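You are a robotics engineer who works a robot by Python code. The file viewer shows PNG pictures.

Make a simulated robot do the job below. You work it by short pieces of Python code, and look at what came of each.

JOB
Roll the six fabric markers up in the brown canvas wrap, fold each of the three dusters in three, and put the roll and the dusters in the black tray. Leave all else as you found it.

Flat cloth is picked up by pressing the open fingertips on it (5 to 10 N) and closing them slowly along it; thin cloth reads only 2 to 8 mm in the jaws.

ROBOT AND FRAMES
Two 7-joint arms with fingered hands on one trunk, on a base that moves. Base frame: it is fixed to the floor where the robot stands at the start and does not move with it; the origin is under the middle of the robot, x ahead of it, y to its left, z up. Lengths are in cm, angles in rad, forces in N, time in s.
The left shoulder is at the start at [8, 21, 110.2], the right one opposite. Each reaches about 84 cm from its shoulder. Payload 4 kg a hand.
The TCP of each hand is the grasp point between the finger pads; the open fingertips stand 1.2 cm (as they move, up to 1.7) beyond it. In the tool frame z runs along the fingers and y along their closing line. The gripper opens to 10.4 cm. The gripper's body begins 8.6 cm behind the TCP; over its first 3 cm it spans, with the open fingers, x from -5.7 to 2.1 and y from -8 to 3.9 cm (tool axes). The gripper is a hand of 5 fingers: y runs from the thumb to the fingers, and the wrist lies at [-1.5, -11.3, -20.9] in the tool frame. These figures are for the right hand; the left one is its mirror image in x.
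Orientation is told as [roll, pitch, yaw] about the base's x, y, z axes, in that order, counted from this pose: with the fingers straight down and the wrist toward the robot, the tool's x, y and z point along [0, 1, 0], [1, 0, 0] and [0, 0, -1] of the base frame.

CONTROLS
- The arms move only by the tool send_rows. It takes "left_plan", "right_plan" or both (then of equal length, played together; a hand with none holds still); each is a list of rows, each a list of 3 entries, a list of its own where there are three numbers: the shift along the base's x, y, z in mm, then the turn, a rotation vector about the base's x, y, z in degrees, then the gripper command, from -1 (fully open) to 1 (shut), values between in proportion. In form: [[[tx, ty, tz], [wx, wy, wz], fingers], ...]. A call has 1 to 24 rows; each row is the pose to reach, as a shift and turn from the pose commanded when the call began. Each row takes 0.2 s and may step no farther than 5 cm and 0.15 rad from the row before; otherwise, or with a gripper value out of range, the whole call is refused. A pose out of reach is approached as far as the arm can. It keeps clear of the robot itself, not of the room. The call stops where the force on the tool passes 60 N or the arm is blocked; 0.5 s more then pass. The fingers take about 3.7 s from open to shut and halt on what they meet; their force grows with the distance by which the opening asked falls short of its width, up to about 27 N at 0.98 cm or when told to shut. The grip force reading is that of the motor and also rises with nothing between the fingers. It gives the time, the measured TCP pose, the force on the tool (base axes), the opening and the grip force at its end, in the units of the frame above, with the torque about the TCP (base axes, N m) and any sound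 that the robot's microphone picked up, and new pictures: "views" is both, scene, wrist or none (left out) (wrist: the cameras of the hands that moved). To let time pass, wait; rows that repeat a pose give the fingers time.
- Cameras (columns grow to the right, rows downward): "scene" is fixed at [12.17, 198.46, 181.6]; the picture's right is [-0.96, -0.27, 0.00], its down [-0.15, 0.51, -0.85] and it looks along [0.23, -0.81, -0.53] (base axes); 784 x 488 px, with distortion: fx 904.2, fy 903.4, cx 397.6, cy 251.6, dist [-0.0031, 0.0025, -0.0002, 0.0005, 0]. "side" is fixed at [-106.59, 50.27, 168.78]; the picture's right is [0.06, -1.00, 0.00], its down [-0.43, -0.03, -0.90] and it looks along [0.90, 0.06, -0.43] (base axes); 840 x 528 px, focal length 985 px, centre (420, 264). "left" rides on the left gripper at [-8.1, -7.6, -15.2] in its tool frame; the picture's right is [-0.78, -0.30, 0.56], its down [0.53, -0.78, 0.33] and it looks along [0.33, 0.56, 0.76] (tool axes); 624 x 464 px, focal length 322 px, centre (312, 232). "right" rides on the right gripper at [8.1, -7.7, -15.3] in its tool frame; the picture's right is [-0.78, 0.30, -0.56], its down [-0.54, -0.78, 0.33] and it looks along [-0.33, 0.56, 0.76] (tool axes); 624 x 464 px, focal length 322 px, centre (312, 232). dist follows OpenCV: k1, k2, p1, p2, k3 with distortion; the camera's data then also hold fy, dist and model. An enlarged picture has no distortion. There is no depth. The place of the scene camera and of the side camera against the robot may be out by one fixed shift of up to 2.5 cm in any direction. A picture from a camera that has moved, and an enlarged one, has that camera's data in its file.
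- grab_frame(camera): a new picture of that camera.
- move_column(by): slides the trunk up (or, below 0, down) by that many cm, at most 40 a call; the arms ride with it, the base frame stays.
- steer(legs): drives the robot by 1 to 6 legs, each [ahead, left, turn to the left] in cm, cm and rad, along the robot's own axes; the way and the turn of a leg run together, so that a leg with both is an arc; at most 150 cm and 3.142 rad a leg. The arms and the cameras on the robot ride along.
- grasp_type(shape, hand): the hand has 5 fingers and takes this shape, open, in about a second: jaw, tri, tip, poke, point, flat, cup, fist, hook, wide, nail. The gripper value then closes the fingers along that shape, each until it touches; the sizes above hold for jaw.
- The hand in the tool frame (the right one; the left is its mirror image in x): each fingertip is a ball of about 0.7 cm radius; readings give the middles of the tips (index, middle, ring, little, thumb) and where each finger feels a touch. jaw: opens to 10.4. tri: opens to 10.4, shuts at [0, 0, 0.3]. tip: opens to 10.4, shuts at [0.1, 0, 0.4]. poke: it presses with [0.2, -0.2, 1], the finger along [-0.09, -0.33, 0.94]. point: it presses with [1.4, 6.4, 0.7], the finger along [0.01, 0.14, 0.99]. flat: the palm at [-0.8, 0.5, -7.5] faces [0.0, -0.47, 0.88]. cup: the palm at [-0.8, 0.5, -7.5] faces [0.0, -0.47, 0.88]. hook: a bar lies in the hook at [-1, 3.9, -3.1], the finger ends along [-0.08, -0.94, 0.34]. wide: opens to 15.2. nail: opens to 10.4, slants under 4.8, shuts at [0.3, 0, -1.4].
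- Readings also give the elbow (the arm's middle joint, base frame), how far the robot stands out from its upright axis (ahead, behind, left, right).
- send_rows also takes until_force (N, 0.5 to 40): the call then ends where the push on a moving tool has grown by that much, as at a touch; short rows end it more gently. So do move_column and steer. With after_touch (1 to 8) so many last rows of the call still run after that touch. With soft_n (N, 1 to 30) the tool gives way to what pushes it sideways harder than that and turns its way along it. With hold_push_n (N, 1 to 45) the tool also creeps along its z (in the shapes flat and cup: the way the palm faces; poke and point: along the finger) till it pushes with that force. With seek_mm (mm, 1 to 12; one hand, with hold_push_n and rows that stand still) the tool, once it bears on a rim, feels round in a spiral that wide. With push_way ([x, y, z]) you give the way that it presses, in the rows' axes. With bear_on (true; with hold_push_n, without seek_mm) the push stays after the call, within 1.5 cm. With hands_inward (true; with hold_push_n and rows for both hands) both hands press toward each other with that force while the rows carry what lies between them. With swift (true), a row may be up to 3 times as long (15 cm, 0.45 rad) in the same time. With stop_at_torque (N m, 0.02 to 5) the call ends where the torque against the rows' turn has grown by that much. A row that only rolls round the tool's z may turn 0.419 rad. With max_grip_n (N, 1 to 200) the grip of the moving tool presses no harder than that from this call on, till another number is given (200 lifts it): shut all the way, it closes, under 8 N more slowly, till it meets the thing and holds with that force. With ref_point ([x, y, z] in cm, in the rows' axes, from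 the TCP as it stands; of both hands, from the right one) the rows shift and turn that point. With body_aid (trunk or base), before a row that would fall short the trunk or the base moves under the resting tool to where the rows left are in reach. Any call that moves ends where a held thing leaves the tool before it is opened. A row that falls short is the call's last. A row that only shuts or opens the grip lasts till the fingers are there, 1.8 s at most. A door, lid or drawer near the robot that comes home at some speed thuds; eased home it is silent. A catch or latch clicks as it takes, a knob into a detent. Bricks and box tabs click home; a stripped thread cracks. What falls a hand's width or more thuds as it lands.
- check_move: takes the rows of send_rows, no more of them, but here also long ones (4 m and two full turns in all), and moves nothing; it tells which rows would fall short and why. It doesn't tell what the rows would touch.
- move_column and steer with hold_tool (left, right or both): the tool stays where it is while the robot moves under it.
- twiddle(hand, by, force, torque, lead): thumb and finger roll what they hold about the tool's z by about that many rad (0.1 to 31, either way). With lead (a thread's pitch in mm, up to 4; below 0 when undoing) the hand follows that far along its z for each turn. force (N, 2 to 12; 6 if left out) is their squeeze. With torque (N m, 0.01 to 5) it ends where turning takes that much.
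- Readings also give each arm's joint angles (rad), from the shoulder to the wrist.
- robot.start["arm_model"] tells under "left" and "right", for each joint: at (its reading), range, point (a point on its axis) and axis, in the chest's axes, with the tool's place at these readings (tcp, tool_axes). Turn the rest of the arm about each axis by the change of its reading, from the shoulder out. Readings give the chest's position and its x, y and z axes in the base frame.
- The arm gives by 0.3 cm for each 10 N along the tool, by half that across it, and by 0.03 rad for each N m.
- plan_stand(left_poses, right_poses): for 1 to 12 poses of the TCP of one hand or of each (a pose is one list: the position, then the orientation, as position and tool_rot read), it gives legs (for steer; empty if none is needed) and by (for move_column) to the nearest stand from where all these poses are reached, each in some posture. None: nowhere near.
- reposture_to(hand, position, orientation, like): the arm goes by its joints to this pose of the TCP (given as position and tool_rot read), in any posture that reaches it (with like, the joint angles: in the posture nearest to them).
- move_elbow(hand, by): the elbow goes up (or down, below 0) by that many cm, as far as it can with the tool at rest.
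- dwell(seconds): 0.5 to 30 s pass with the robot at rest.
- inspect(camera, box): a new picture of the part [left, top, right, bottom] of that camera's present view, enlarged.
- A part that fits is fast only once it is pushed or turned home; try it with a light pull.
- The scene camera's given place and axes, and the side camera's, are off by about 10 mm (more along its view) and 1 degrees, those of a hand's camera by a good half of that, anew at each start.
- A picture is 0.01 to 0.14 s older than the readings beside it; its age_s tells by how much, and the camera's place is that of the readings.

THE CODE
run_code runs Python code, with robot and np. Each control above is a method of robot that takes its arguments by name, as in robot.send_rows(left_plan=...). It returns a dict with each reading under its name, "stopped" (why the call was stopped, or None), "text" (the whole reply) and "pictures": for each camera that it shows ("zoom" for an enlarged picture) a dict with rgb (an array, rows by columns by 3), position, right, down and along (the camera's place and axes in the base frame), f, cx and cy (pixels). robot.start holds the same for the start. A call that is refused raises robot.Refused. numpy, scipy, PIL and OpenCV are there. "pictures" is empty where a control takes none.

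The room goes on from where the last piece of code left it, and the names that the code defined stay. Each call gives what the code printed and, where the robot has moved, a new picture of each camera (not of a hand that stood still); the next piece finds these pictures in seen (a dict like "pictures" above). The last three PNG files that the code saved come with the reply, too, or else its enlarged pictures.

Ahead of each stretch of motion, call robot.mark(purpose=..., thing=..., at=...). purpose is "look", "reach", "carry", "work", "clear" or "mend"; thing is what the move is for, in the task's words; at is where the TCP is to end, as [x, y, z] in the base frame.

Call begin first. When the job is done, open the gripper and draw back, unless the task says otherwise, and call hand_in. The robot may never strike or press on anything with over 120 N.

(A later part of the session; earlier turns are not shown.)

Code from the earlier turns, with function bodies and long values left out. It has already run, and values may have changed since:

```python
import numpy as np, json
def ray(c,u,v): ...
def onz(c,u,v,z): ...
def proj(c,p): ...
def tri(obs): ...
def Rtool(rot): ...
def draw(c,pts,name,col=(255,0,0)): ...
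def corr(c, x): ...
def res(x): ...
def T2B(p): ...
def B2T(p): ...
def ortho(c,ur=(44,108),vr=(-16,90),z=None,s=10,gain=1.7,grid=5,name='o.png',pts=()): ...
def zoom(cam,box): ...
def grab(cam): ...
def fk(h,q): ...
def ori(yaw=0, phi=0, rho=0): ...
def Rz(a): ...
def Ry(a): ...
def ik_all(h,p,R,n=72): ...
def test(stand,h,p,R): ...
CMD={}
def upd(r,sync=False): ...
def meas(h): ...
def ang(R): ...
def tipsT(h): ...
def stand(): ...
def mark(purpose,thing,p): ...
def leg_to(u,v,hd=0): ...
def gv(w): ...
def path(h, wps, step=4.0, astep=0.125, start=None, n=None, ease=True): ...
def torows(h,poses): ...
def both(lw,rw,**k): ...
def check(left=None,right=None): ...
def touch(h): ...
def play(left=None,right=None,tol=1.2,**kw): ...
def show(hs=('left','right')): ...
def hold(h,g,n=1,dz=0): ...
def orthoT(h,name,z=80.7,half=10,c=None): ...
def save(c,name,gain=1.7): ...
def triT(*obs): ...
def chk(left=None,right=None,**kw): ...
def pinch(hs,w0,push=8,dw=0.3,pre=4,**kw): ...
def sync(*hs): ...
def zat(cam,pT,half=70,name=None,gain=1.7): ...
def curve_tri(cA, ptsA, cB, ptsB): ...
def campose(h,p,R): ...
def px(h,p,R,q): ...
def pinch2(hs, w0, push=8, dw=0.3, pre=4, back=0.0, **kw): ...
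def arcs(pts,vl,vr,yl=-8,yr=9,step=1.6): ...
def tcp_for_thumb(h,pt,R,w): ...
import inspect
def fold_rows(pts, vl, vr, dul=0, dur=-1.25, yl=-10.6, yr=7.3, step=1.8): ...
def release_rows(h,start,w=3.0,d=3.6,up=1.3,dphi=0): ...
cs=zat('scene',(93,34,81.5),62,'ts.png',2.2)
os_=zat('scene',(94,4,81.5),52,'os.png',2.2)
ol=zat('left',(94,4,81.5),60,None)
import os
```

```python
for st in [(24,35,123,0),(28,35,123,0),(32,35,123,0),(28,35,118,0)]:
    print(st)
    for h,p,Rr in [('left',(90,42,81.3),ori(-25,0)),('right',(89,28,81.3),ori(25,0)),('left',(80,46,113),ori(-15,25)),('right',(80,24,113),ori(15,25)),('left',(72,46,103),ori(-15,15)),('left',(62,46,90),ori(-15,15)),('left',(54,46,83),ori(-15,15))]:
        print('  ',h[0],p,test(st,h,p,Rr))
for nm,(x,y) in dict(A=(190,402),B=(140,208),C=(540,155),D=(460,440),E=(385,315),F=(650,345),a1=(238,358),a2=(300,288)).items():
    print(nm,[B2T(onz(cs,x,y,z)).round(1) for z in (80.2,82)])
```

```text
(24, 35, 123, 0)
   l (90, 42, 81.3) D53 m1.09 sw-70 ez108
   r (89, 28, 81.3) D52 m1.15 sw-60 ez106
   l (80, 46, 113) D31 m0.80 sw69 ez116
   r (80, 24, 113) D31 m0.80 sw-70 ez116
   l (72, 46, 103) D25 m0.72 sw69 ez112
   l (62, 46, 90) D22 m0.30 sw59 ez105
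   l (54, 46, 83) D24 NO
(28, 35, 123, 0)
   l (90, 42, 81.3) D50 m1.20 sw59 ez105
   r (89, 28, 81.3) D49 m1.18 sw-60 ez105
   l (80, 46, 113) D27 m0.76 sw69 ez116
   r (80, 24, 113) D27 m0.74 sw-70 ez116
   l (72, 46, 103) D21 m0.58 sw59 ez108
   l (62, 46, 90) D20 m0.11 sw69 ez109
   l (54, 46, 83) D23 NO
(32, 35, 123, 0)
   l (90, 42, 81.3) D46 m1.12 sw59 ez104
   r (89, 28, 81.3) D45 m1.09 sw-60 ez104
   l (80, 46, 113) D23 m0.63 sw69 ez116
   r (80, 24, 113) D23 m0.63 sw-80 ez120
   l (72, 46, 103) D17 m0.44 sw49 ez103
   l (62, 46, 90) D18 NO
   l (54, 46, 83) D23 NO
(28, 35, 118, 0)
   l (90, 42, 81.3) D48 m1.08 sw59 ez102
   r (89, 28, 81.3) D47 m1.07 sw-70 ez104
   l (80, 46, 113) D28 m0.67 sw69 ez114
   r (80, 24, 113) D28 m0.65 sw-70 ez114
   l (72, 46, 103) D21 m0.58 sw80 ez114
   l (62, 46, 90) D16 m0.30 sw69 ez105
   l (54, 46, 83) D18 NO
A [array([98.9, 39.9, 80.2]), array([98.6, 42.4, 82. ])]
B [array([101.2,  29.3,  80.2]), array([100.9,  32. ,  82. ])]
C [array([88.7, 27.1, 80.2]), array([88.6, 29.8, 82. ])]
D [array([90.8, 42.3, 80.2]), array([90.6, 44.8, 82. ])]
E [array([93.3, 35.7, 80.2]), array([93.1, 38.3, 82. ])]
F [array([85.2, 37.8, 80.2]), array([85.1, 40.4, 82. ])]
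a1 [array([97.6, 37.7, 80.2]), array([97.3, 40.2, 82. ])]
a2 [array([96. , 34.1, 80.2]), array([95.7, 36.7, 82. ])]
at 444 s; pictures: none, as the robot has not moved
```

```python
mark('reach','teal duster',(82,44,93))
upd(robot.steer(legs=[leg_to(22,35,0)]),True)
L,R=both([((72,46,93),ori(-13,14),gv(4.5)),((82,45,93),ori(-15,10),gv(4.5))],[((72,26,93),ori(12,14),gv(4.5)),((82,25.5,93),ori(15,10),gv(4.5))],step=3.5)
ok=chk(L,R);print(ok)
if ok:play(L,R)
show()
tl=zat('left',(93,34,81.5),130,'tl.png',1.8)
tr=zat('right',(93,34,81.5),130,'tr.png',1.8)
td=zat('side',(93,34,81.5),62,'td.png',2.0)
```

```text
True
t 448.9 stand [ 21.89  35.87 123.08  -0.12]
  l [81.94 44.99 92.88] [-15.02  10.2    0.11] gap 4.39 grip 0.0 F [ 0.67  1.56 -0.6 ] elb [ 53.34  75.46 119.4 ] q [ 0.61  1.43 -1.84  1.56  0.66 -0.78  1.14]
  r [81.98 25.44 92.99] [15.12  9.91  0.11] gap 4.42 grip 0.1 F [-1.66 -0.78  0.2 ] elb [41.87 24.62 97.3 ] q [-0.61  0.59  0.67  1.56 -0.08 -1.25 -0.39]
at 449 s; pictures: scene, right, left, side, tl.png, tr.png, td.png
```

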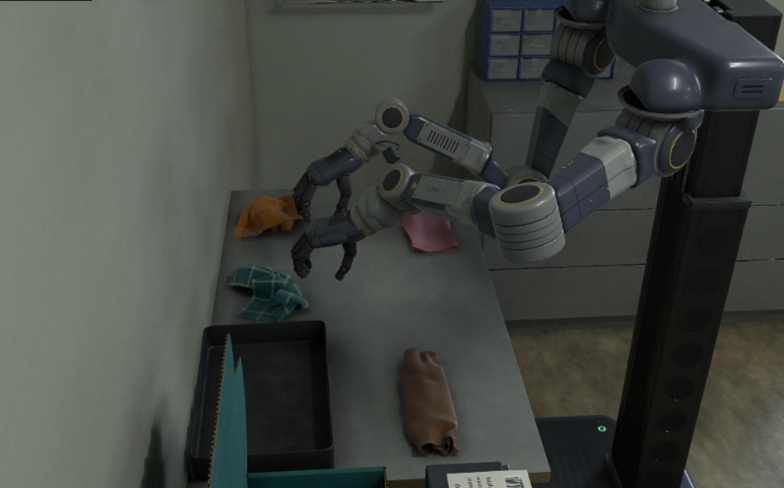

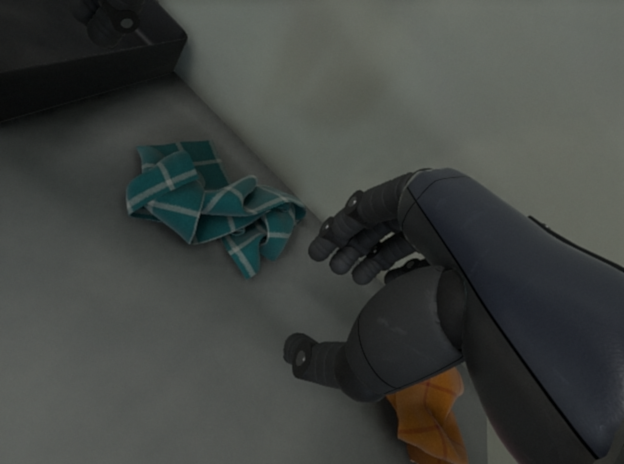

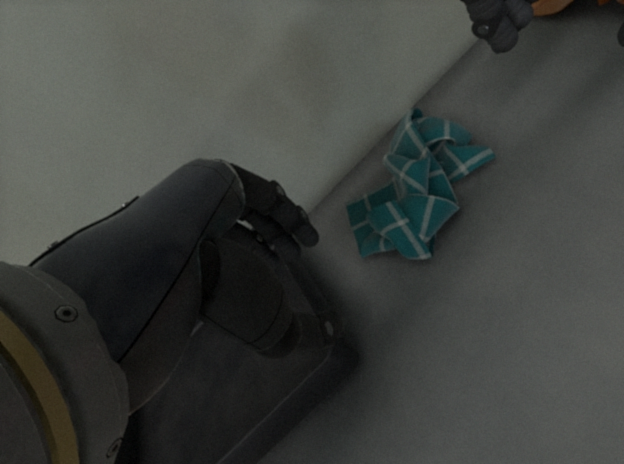

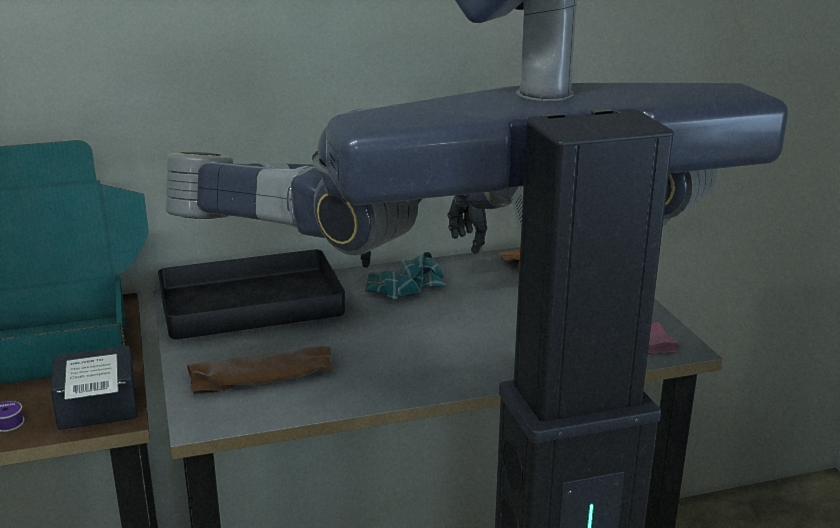

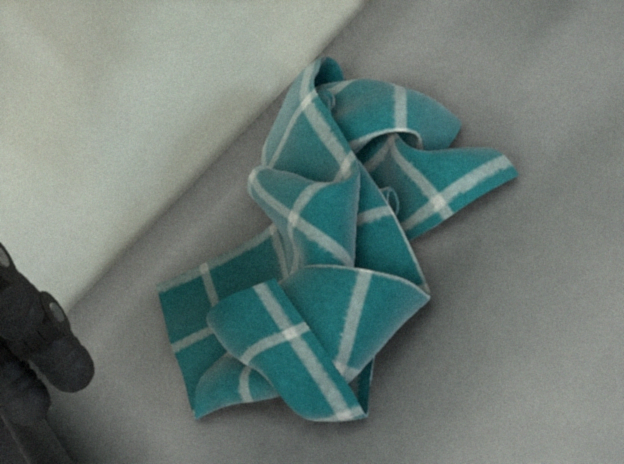

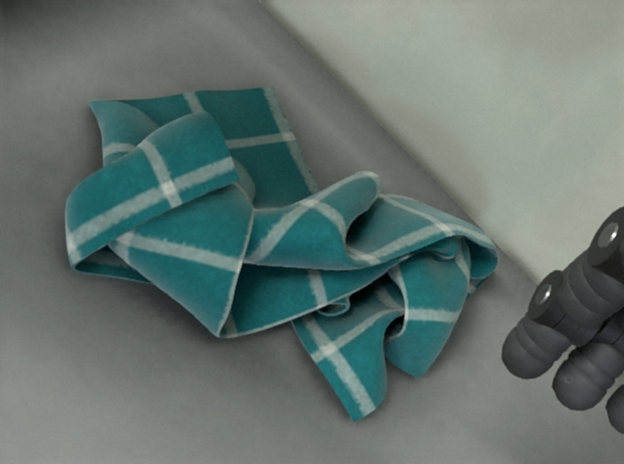

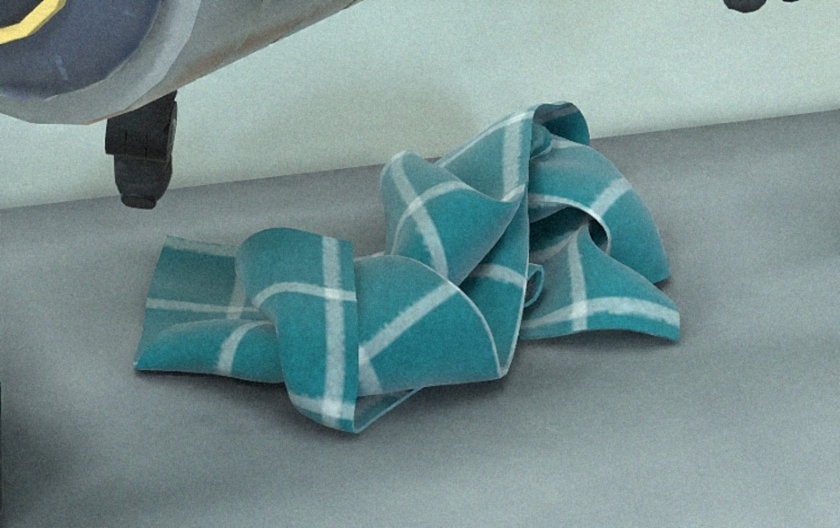

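```python
cs=zat('scene',(93,34,81.5),62,None)
print('C',triT((tl,517,178),(tr,355,420),(td,680,340)))
print('C2',triT((tl,505,153),(tr,385,395),(td,678,312)))
print('A',triT((tl,158,290),(tr,270,88),(td,168,235),(cs,190,402)))
print('D',triT((tl,197,418),(tr,90,102),(td,135,368),(cs,460,440)))
print('band edge top',triT((tl,275,280),(tr,238,182),(td,352,242)))
print('band other top',triT((tl,208,297),(tr,205,112),(td,262,230)))
print('band bottom',triT((tl,366,417),(tr,72,268),(td,355,432)))
print('band cross',triT((tl,295,331),(tr,168,186),(td,334,293),(cs,545,262)))
print('big fold tip',triT((tl,430,295),(tr,220,337),(td,505,378)))
zat('scene',(92,38,82),32,'a.png',2.4)
zat('left',(92,37,82),55,'b.png',2.4)
zat('right',(92,37,82),55,'c.png',2.4)
```

```text
C (array([88.57, 27.4 , 80.27]), [0.11, 0.08, 0.16])
C2 (array([89.78, 27.05, 80.7 ]), [0.18, 0.33, 0.16])
A (array([98.69, 40.52, 80.63]), [0.09, 0.27, 0.22, 0.16])
D (array([90.69, 43.29, 80.66]), [0.08, 0.14, 0.15, 0.19])
band edge top (array([90.22, 36.87, 83.94]), [0.16, 0.21, 0.06])
band other top (array([91.32, 39.35, 84.37]), [0.46, 0.33, 0.14])
band bottom (array([85.13, 38.28, 80.46]), [0.13, 0.08, 0.09])
band cross (array([88.16, 37.98, 83.47]), [0.09, 0.12, 0.02, 0.06])
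big fold tip (array([87.01, 33.23, 80.63]), [0.15, 0.12, 0.11])
at 449 s; pictures: a.png, b.png, c.png
```

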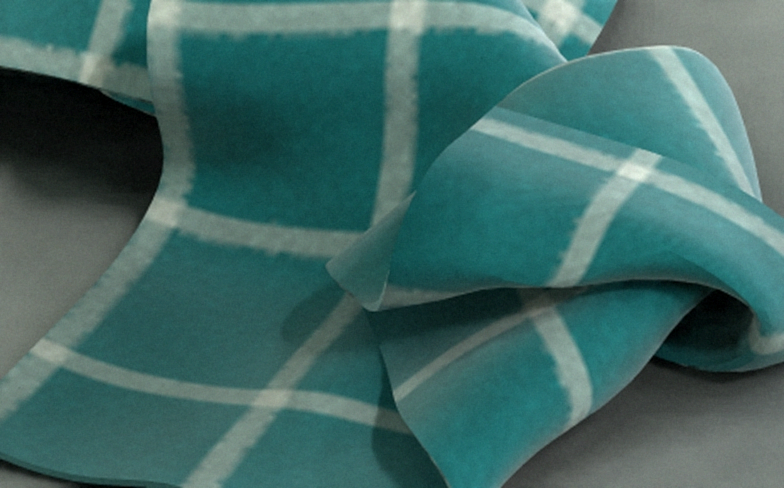

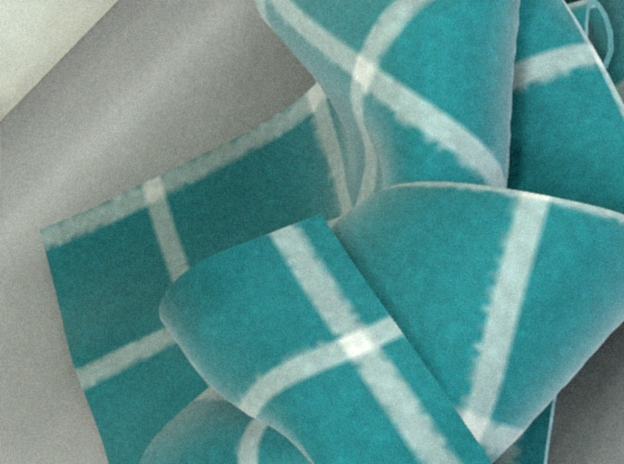

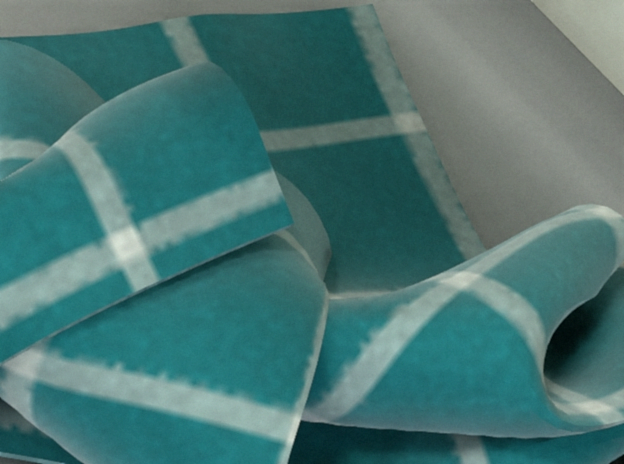

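```python
za=zat('scene',(92,38,82),32);zb=zat('left',(92,37,82),55);zc=zat('right',(92,37,82),55);zd=zat('side',(91,37,83),30,'d.png',2.2)
print('stripe end on big fold',triT((zb,533,197),(zc,300,428),(za,665,50)))
print('E',triT((zb,323,213),(zc,293,228),(za,497,107)))
print('stripe end band',triT((zb,285,230),(zc,277,180),(za,480,125)))
print('thin stripe at edge',triT((zb,400,325),(zc,148,288),(za,652,155)))
print('thin stripe at fold',triT((zb,250,412),(zc,70,140),(za,565,283)))
for nm,pp in dict(l1=(zb,400,185),l2=(zb,345,215)).items():
    for z in (82,82.5,83,83.5):
        P=onz(pp[0],pp[1],pp[2],z);print(nm,z,B2T(P).round(1),proj(zc,P).round(0),proj(za,P).round(0))
for z in (81,82,83):
    P=onz(za,328,262,z);print('tip',z,B2T(P).round(1),proj(zb,P).round(0),proj(zc,P).round(0))
for ph in (0,-8,-15):print(ph,test((21.89,35.87,123.08,0),'left',(90,37.7,84),ori(-15,ph)))
```

```text
stripe end on big fold (array([87.94, 34.48, 83.3 ]), [0.14, 0.09, 0.09])
E (array([90.38, 36.83, 83.83]), [0.14, 0.18, 0.05])
stripe end band (array([90.63, 37.5 , 83.98]), [0.09, 0.11, 0.02])
thin stripe at edge (array([88.02, 37.39, 83.22]), [0.11, 0.11, 0.01])
thin stripe at fold (array([89.35, 40.07, 82.72]), [0.09, 0.08, 0.01])
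l1 82 [91.4 35.4 82. ] [367. 319.] [442. 155.]
l1 82.5 [91.  35.5 82.5] [357. 311.] [468. 131.]
l1 83 [90.5 35.6 83. ] [348. 303.] [495. 107.]
l1 83.5 [90.1 35.6 83.5] [338. 294.] [521.  83.]
l2 82 [91.8 36.4 82. ] [337. 265.] [414. 193.]
l2 82.5 [91.4 36.5 82.5] [328. 257.] [441. 168.]
l2 83 [90.9 36.5 83. ] [318. 248.] [468. 143.]
l2 83.5 [90.5 36.6 83.5] [308. 240.] [495. 118.]
tip 81 [93.2 36.8 81. ] [310. 223.] [350. 246.]
tip 82 [93.1 38.2 82. ] [234. 253.] [306. 156.]
tip 83 [93.  39.6 83. ] [156. 284.] [259.  60.]
0 D55 m0.98 sw-70 ez110
-8 D57 m0.75 sw-100 ez116
-15 D60 m0.36 sw-120 ez117
at 449 s; pictures: d.png
```

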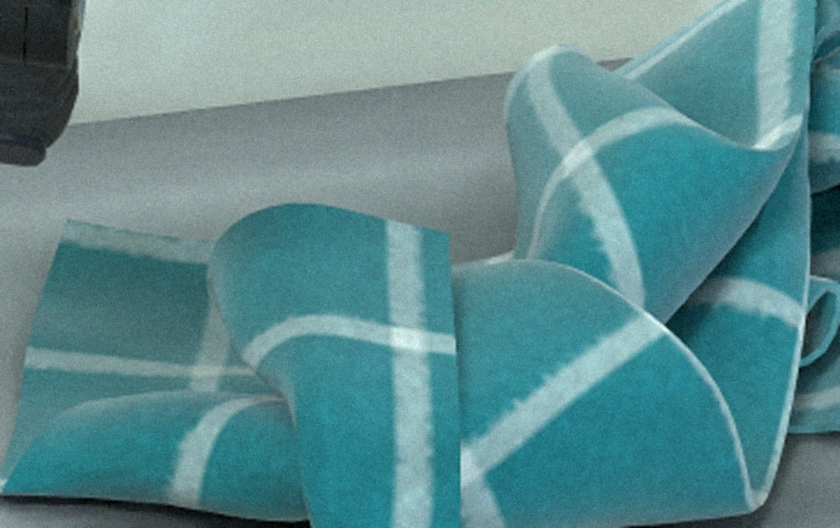

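```python
mark('reach','teal duster',(89.6,38.2,83.9))
L=path('left',[((88.3,39.3,89.5),ori(-15,0),gv(4.4)),((89.6,38.2,86.0),ori(-15,-4),gv(4.4)),((89.6,38.2,83.9),ori(-15,-4),gv(4.4))],step=2.0)
ok=chk(L);print(ok)
if ok:play(L)
show(['left']);print(tipsT('left'))
zat('scene',(90,38,84),40,'a.png',2.4)
zat('left',(90,38,83.5),80,'b.png',2.4)
zat('right',(90,38,83.5),60,'c.png',2.4)
```

```text
True
t 451.8 stand [ 21.89  35.87 123.02  -0.12]
  l [89.6  38.11 83.85] [-15.19  -4.01   0.  ] gap 4.39 grip 0.0 F [-0.12  1.43  0.8 ] elb [ 58.83  60.92 115.6 ] q [ 0.07  1.31 -1.78  0.7   1.23 -0.72  0.58]
[[92.26 36.84 83.27]
 [92.63 38.4  83.26]
 [93.12 39.88 83.54]
 [93.87 41.42 84.82]
 [86.66 38.97 83.8 ]]
at 452 s; pictures: scene, left, side, a.png, b.png, c.png
```

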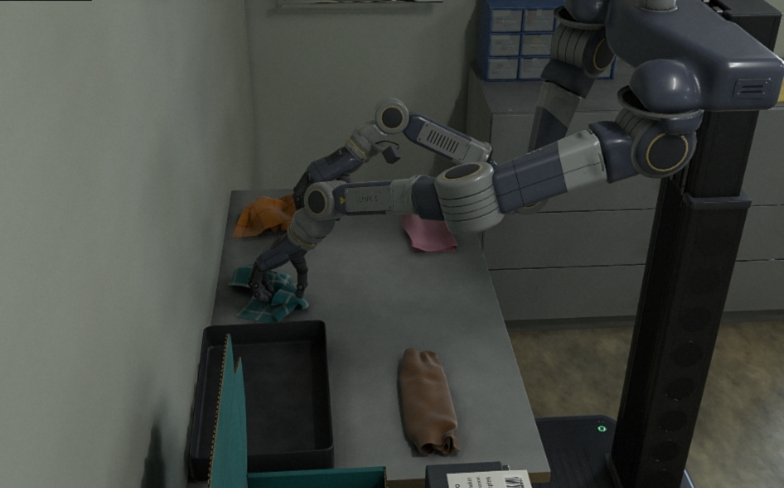

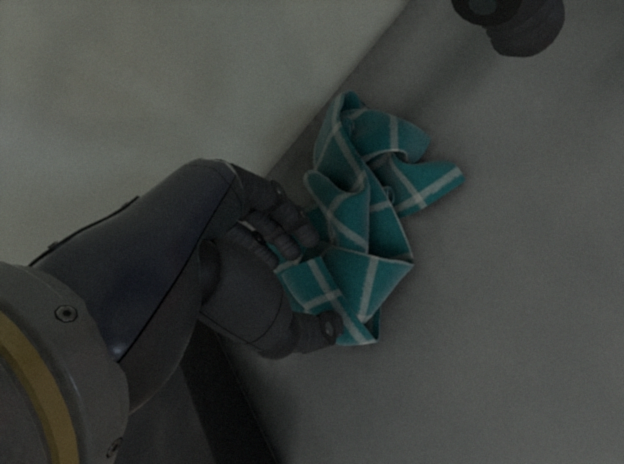

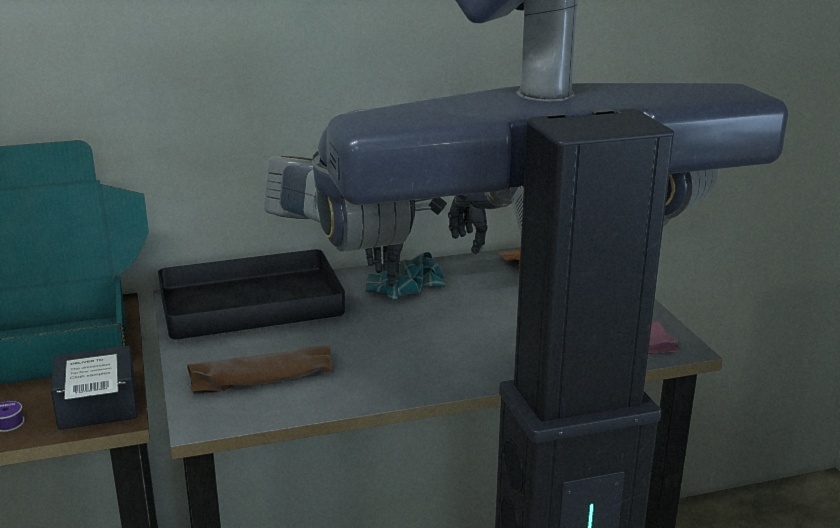

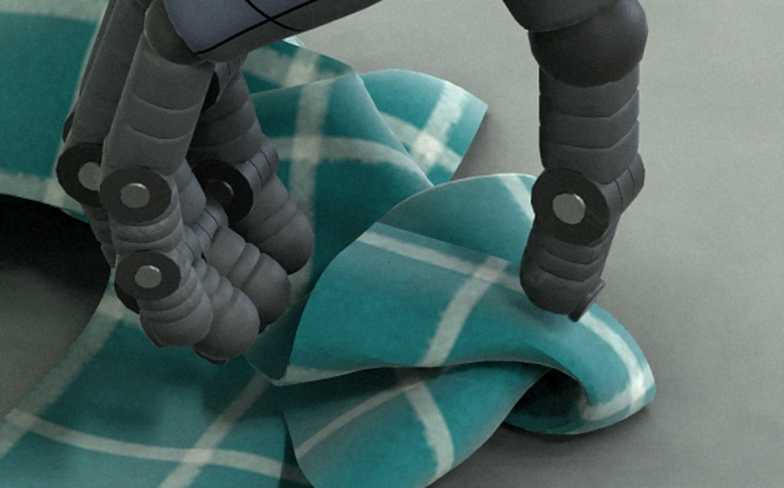

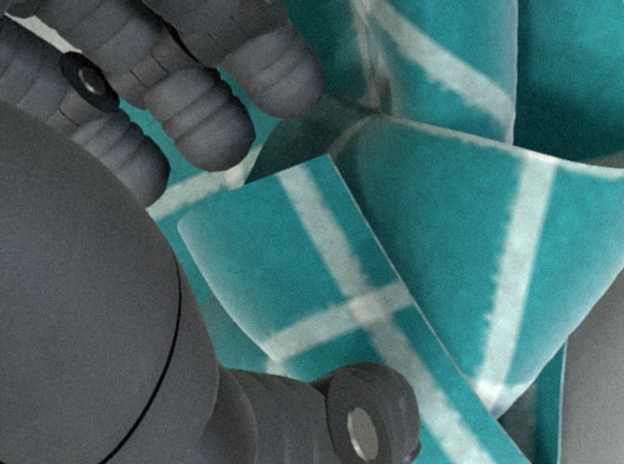

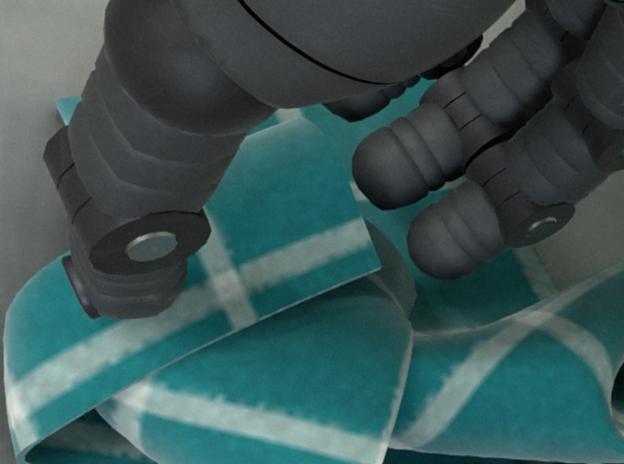

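```python
sync('left')
p,Rr=CMD['left'];y=Rr[:,1]
n=12
rows=[(p-y*0.4*k/n+np.array([0.08,0.25,0.0])*min(1,k/3),Rr,gv(4.4*(1-k/n))) for k in range(1,n+1)]
rows+=[(rows[-1][0],Rr,1)]
play(rows,max_grip_n=14)
show(['left'])
zat('scene',(90,38,84),40,'a.png',2.4)
zat('left',(90,38,83.5),80,'b.png',2.4)
zat('right',(90,38,83.5),60,'c.png',2.4)
```

```text
t 455.6 stand [ 21.89  35.87 123.02  -0.12]
  l [89.26 38.5  83.92] [-15.07  -4.01   0.  ] gap 0.99 grip 14.1 F [ 1.75  0.43 -1.  ] elb [ 58.75  61.59 115.7 ] q [ 0.1   1.31 -1.79  0.73  1.22 -0.72  0.6 ]
at 456 s; pictures: scene, left, side, a.png, b.png, c.png
```

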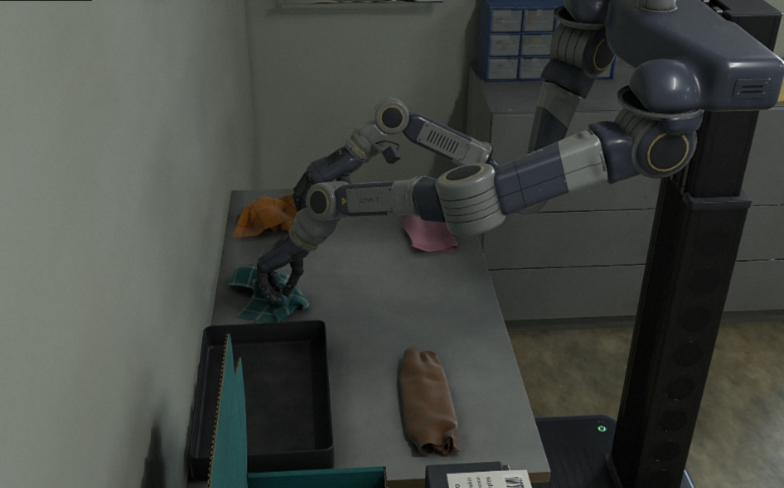

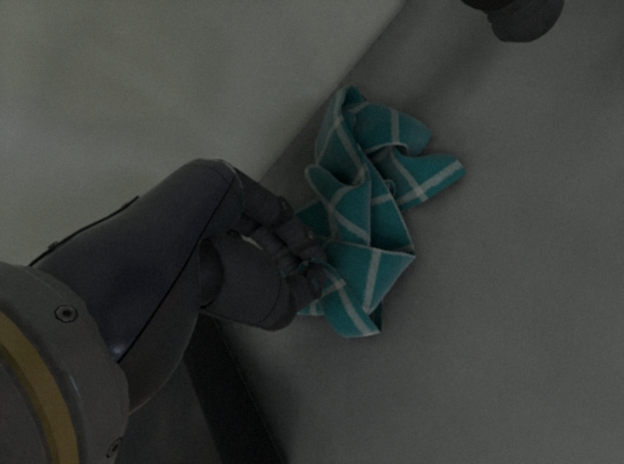

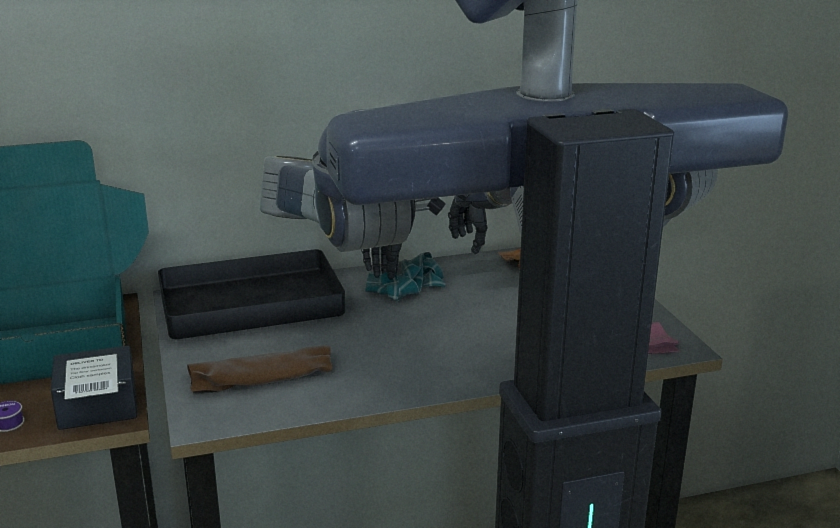

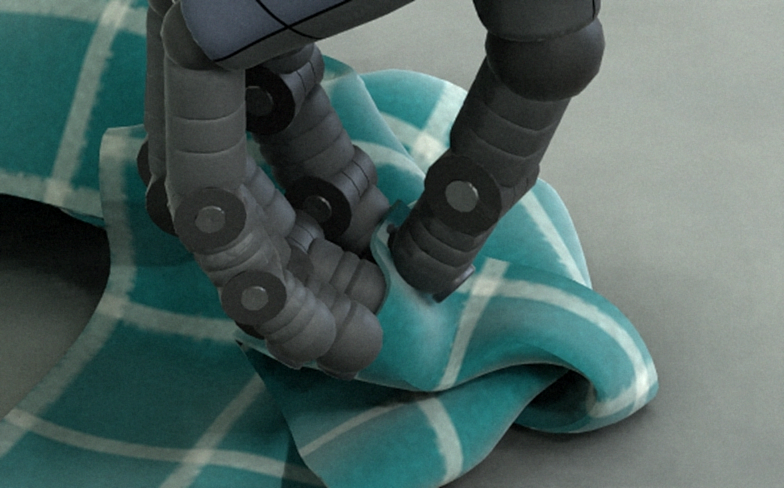

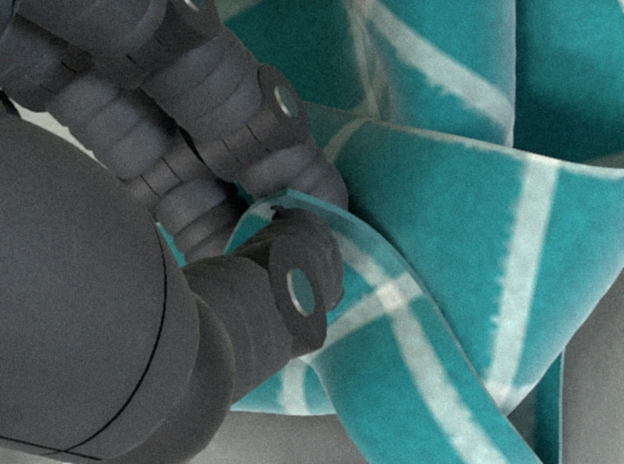

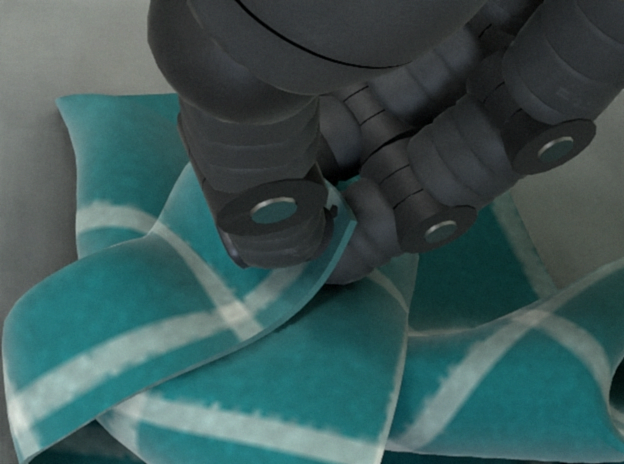

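```python
print('C cross',triT((tl,441,205),(tr,325,350),(td,580,307)))
print('C stripe end',triT((tl,510,163),(tr,368,410),(td,679,320)))
print('A first along type1',triT((tl,204,266),(tr,290,138),(cs,238,358)))
print('A first along other',triT((tl,172,347),(tr,190,95),(cs,315,430)))
print('A second along type1',triT((tl,274,232),(cs,300,288)))
zat('left',(90,28,81),70,'b.png',2.6)
zat('right',(90,28,81),60,'c.png',2.4)
zat('scene',(96,29,82),40,'a.png',2.4)
```

```text
C cross (array([89.2 , 30.24, 81.47]), [0.12, 0.09, 0.07])
C stripe end (array([88.95, 27.29, 80.78]), [0.06, 0.11, 0.13])
A first along type1 (array([97.5 , 38.14, 80.41]), [0.14, 0.27, 0.14])
A first along other (array([95.01, 41.99, 80.42]), [0.17, 0.26, 0.11])
A second along type1 (array([95.85, 34.75, 80.59]), [0.09, 0.09])
at 456 s; pictures: b.png, c.png, a.png
```

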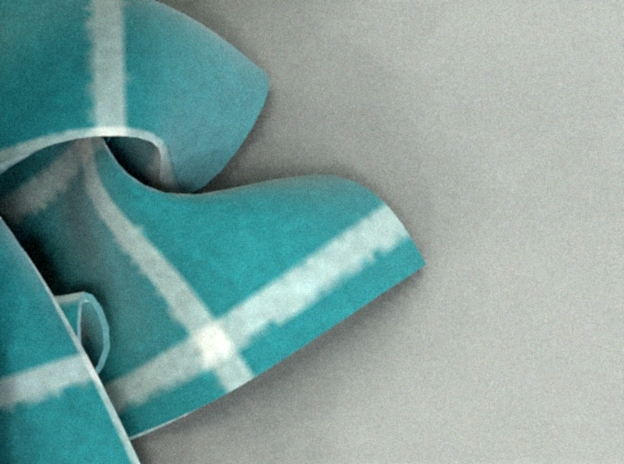

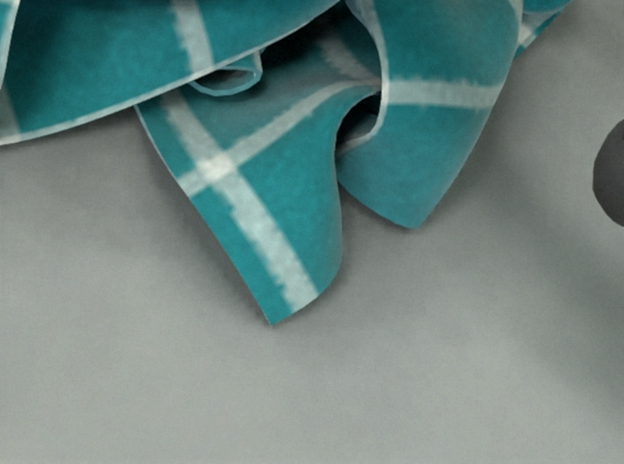

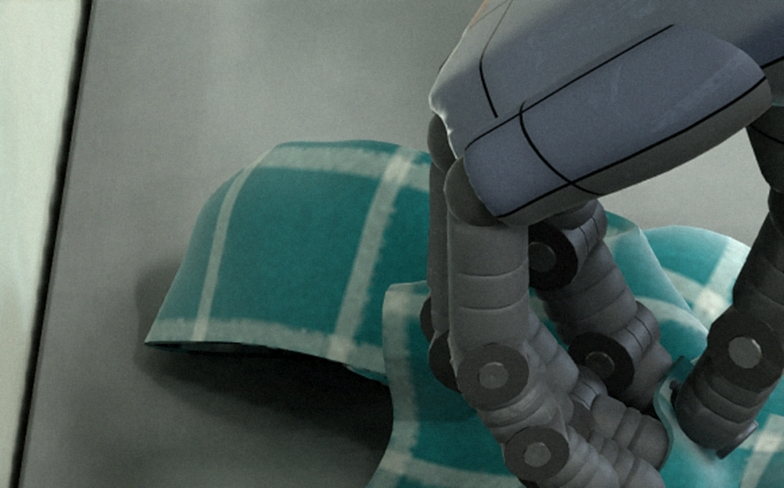

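```python
sync('left')
mark('work','teal duster',(83,43,90))
L=path('left',[((88.3,38.9,86.5),ori(-14,-1),None),((85.5,41.0,89.3),ori(-12,3),None),((83,43,90),ori(-10,6),None)],step=1.8)
ok=chk(L);print(ok)
if ok:play(L)
show(['left'])
za=zat('scene',(90,35,83),62,'a.png',2.4)
zb=zat('left',(89,33,82),140,'b.png',2.6)
zc=zat('right',(89,33,83),130,'c.png',2.2)
```

```text
True
t 457.5 stand [ 21.89  35.87 123.05  -0.12]
  l [82.93 43.   90.01] [-10.2    6.07   0.  ] gap 0.9 grip 13.9 F [ 1.03  0.8  -0.4 ] elb [ 55.76  71.82 119.2 ] q [ 0.46  1.42 -1.88  1.42  0.72 -0.83  1.22]
at 458 s; pictures: scene, left, side, a.png, b.png, c.png
```

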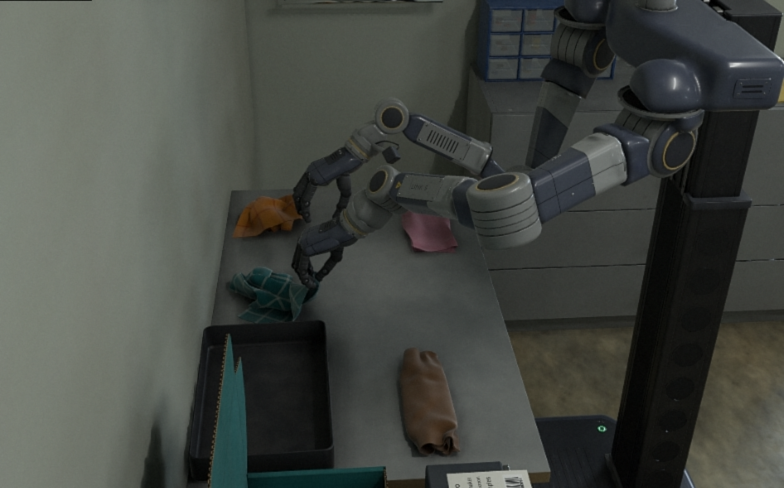

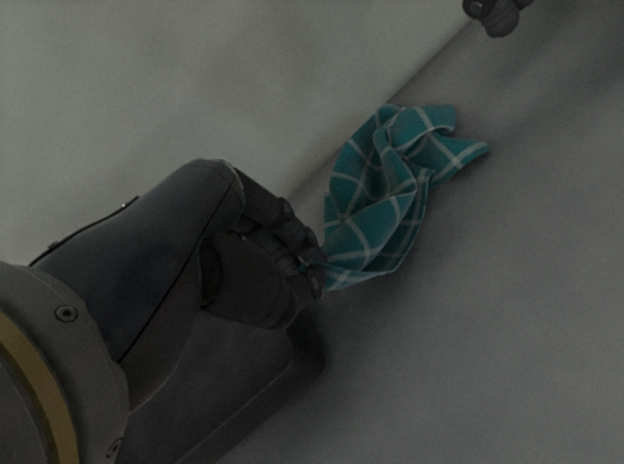

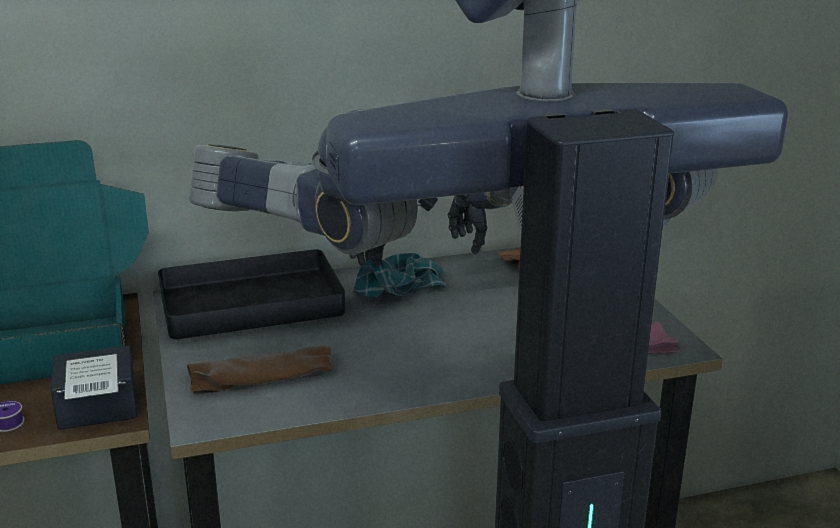

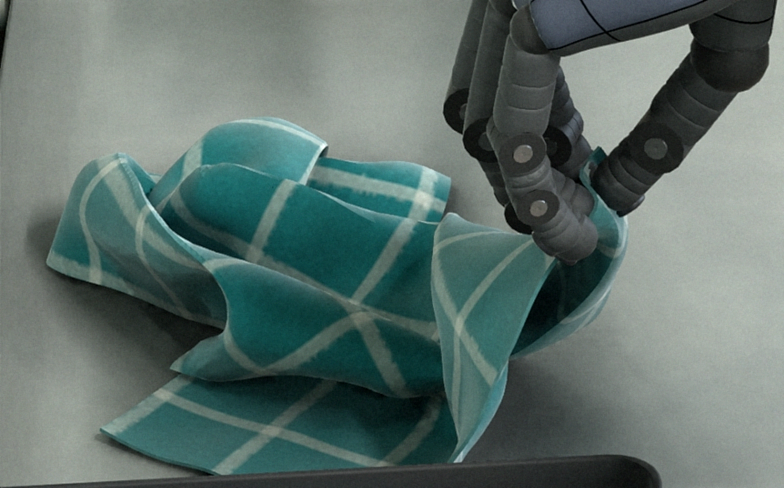

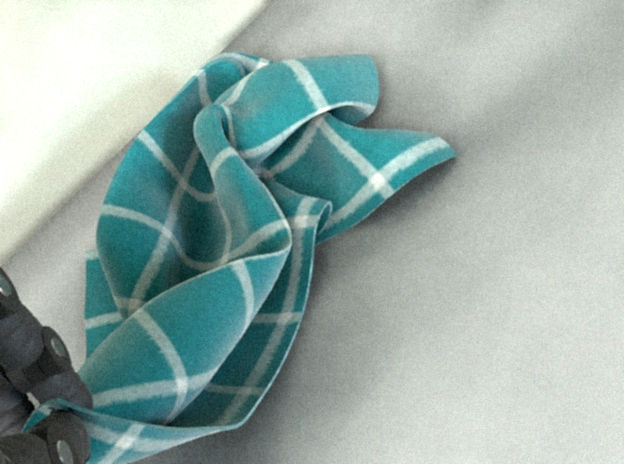

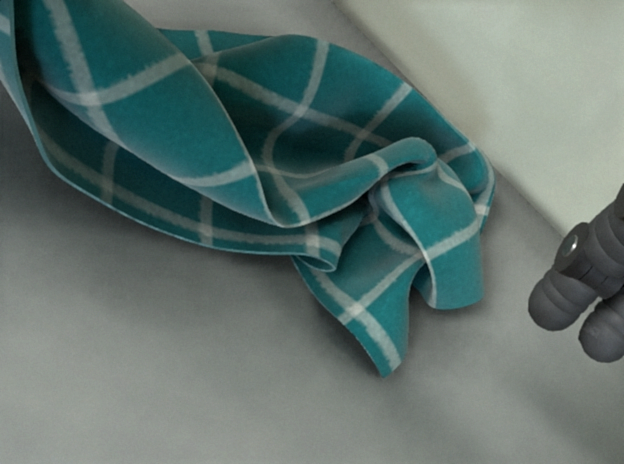

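```python
print('C',triT((zb,457,157),(zc,381,377)))
print('C stripe end',triT((zb,446,145),(zc,394,366)))
print('C cross',triT((zb,379,184),(zc,355,311)))
print('edge at cross',triT((zb,389,196),(zc,341,322)))
print('loop',triT((zb,330,205),(zc,334,270)))
print('hump2 tip',triT((zb,378,105),(zc,435,306)))
zb2=zat('left',(89.5,28,81),55,'b.png',2.4)
zc2=zat('right',(89.5,28,81),55,'c.png',2.4)
zd=zat('side',(89.5,29,81),30,'d.png',2.4)
```

```text
C (array([88.19, 27.39, 80.7 ]), [0.1, 0.1])
C stripe end (array([88.8, 27.3, 80.9]), [0.08, 0.08])
C cross (array([89.29, 29.9 , 81.12]), [0.1, 0.1])
edge at cross (array([88.66, 29.98, 80.91]), [0.14, 0.14])
loop (array([90.11, 31.61, 81.05]), [0.13, 0.13])
hump2 tip (array([91.66, 27.71, 81.89]), [0.1, 0.1])
at 458 s; pictures: b.png, c.png, d.png
```

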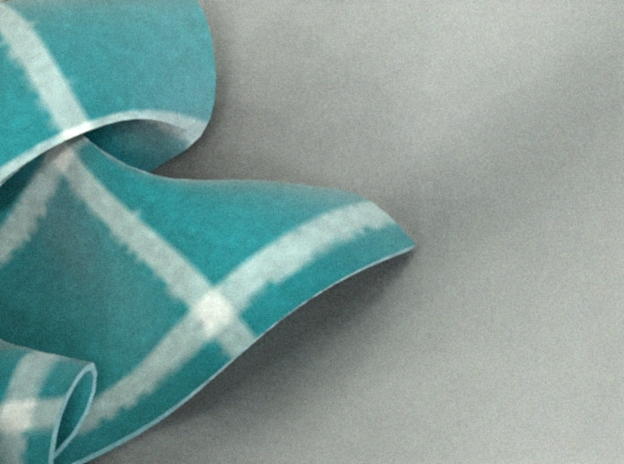

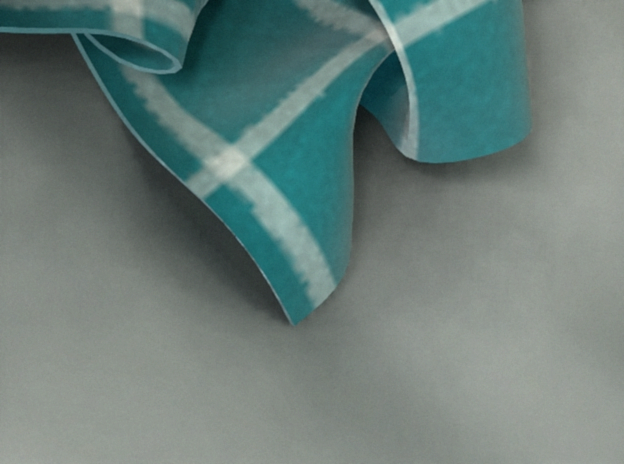

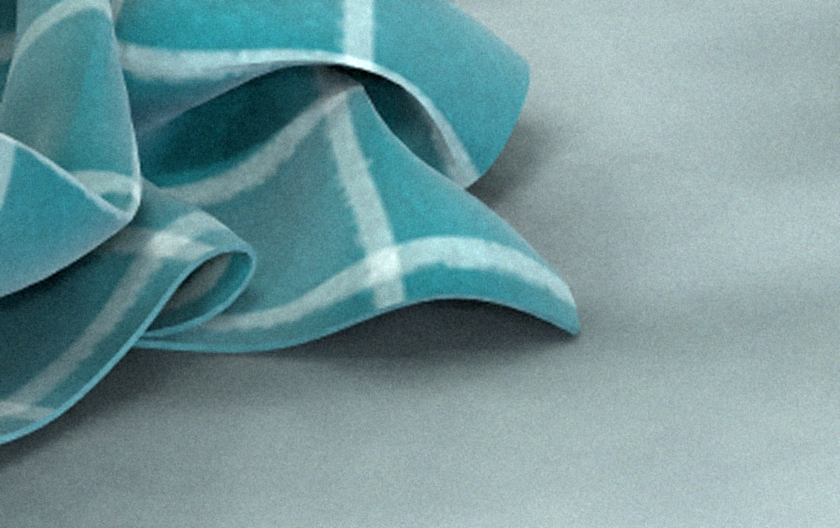

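```python
mark('reach','teal duster',(88.9,28.4,81.25))
R=path('right',[((86.8,27.0,87.5),ori(10,5),gv(2.8)),((88.7,28.2,83.8),ori(6,3),gv(2.6)),((88.95,28.35,81.25),ori(6,2),gv(2.6))],step=2.0)
ok=chk(None,R);print(ok)
if ok:play(None,R)
show(['right']);print(tipsT('right'))
zb2=zat('left',(89.5,28,81),65,'b.png',2.4)
zc2=zat('right',(89.5,28,81),80,'c.png',2.6)
zd=zat('side',(89.5,29,81),30,'d.png',2.4)
```

```text
True
t 459.9 stand [ 21.89  35.87 123.03  -0.12]
  r [88.97 28.33 81.29] [ 5.9   1.89 -0.17] gap 2.67 grip 0.0 F [ 0.04 -1.08  2.1 ] elb [ 46.78  25.83 100.6 ] q [-0.52  0.78  0.66  0.89 -0.38 -0.88 -0.11]
    touch [None, None, None, None, [0.34, -2.36, 1.17]]
[[90.91 29.13 80.9 ]
 [91.07 27.44 80.94]
 [91.37 25.87 81.35]
 [91.6  24.36 82.62]
 [86.91 28.08 80.87]]
at 460 s; pictures: scene, right, side, b.png, c.png, d.png
```

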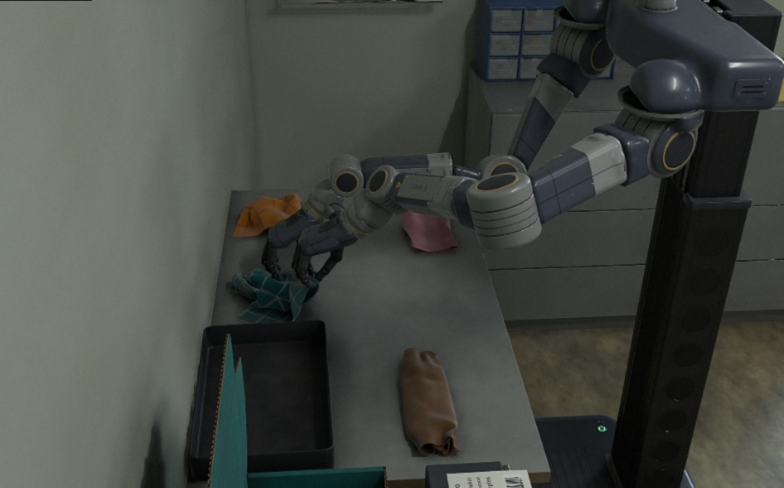

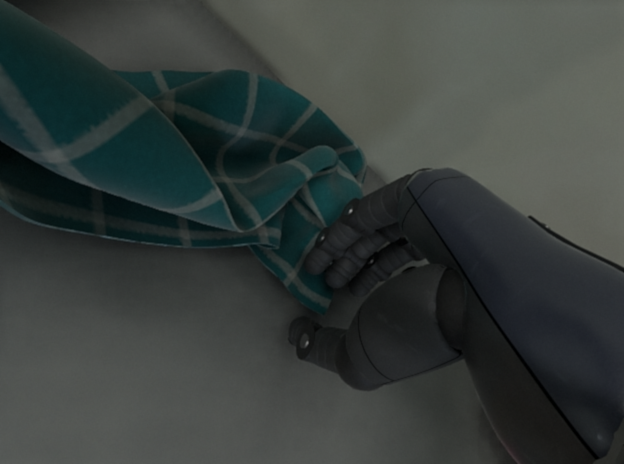

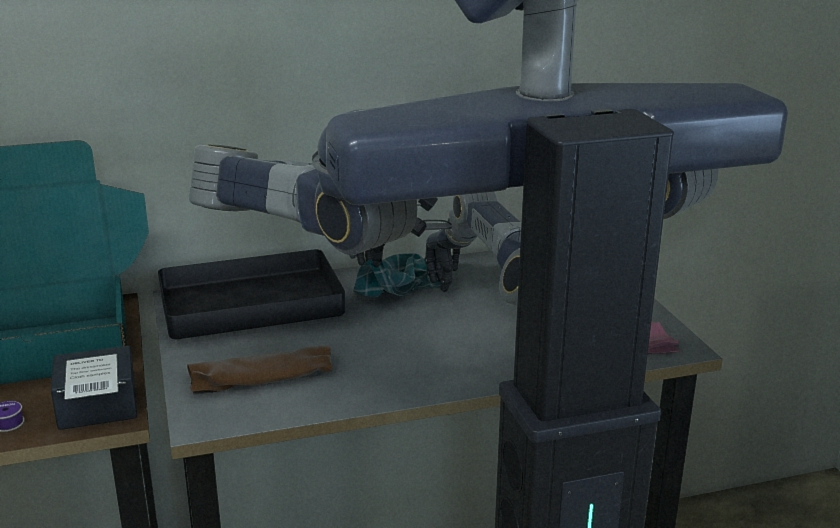

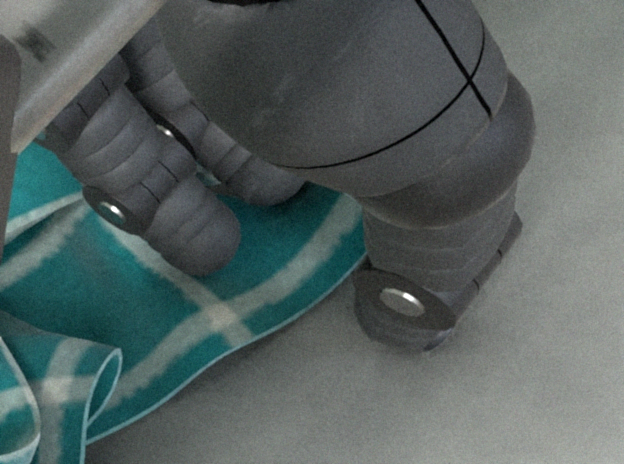

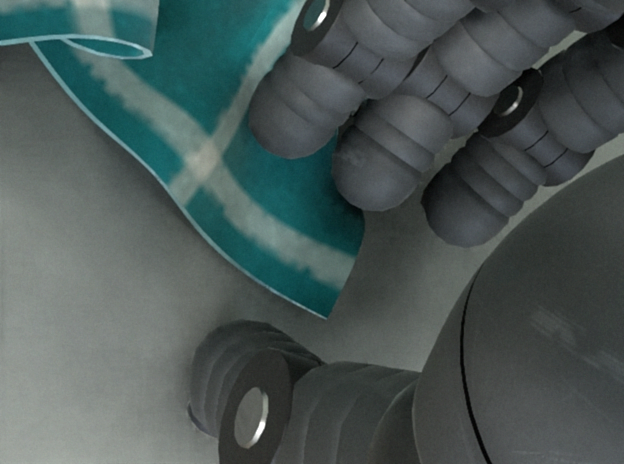

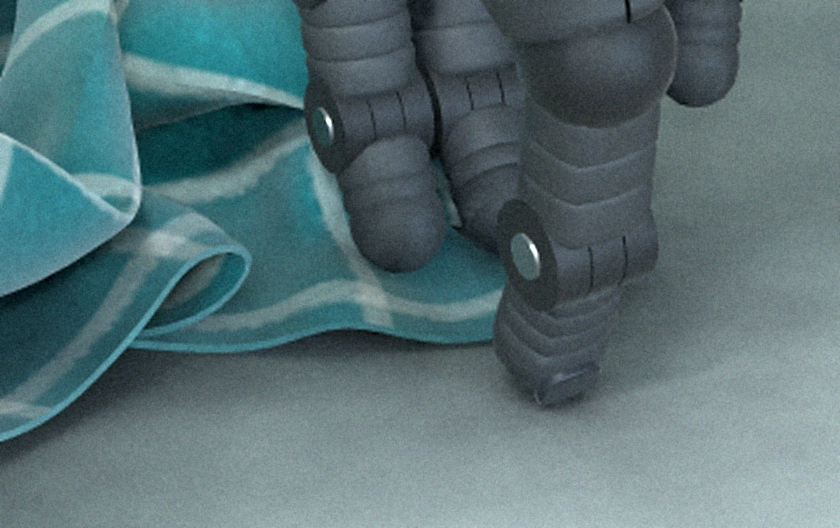

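```python
sync('right')
pinch2(['right'],2.6,push=5,dw=0.25,pre=2,back=0.3,max_grip_n=14)
show(['right']);print(tipsT('right'))
zb2=zat('left',(89.5,28,81),65,'b.png',2.4)
zc2=zat('right',(89.5,28,81),80,'c.png',2.6)
zd=zat('side',(89.5,29,81),30,'d.png',2.4)
```

```text
!! right off by 0.18 0.004
  > ['left_mean force: [0.12, 1.24, -0.38]', 'right_mean force: [1.62, -0.43, 4.85]', 'stopped in row 12 (right hand): the held thing left the tool; the commanded pose is now the measured one']
resume {'right': 0.46}
  > ['left_mean force: [0.09, 1.24, -0.4]', 'right_mean force: [0.49, -1.58, 4.23]']
t 464.8 stand [ 21.89  35.87 123.03  -0.12]
  r [88.86 28.29 81.17] [ 5.9   2.41 -0.11] gap 0.16 grip 13.9 F [-1.35 -1.96  4.2 ] elb [ 46.55  25.8  100.4 ] q [-0.52  0.77  0.66  0.9  -0.38 -0.87 -0.11]
[[89.48 28.93 80.95]
 [89.45 27.31 80.8 ]
 [89.39 25.62 81.19]
 [89.87 24.05 82.39]
 [88.86 28.2  81.09]]
at 465 s; pictures: scene, right, side, b.png, c.png, d.png
```

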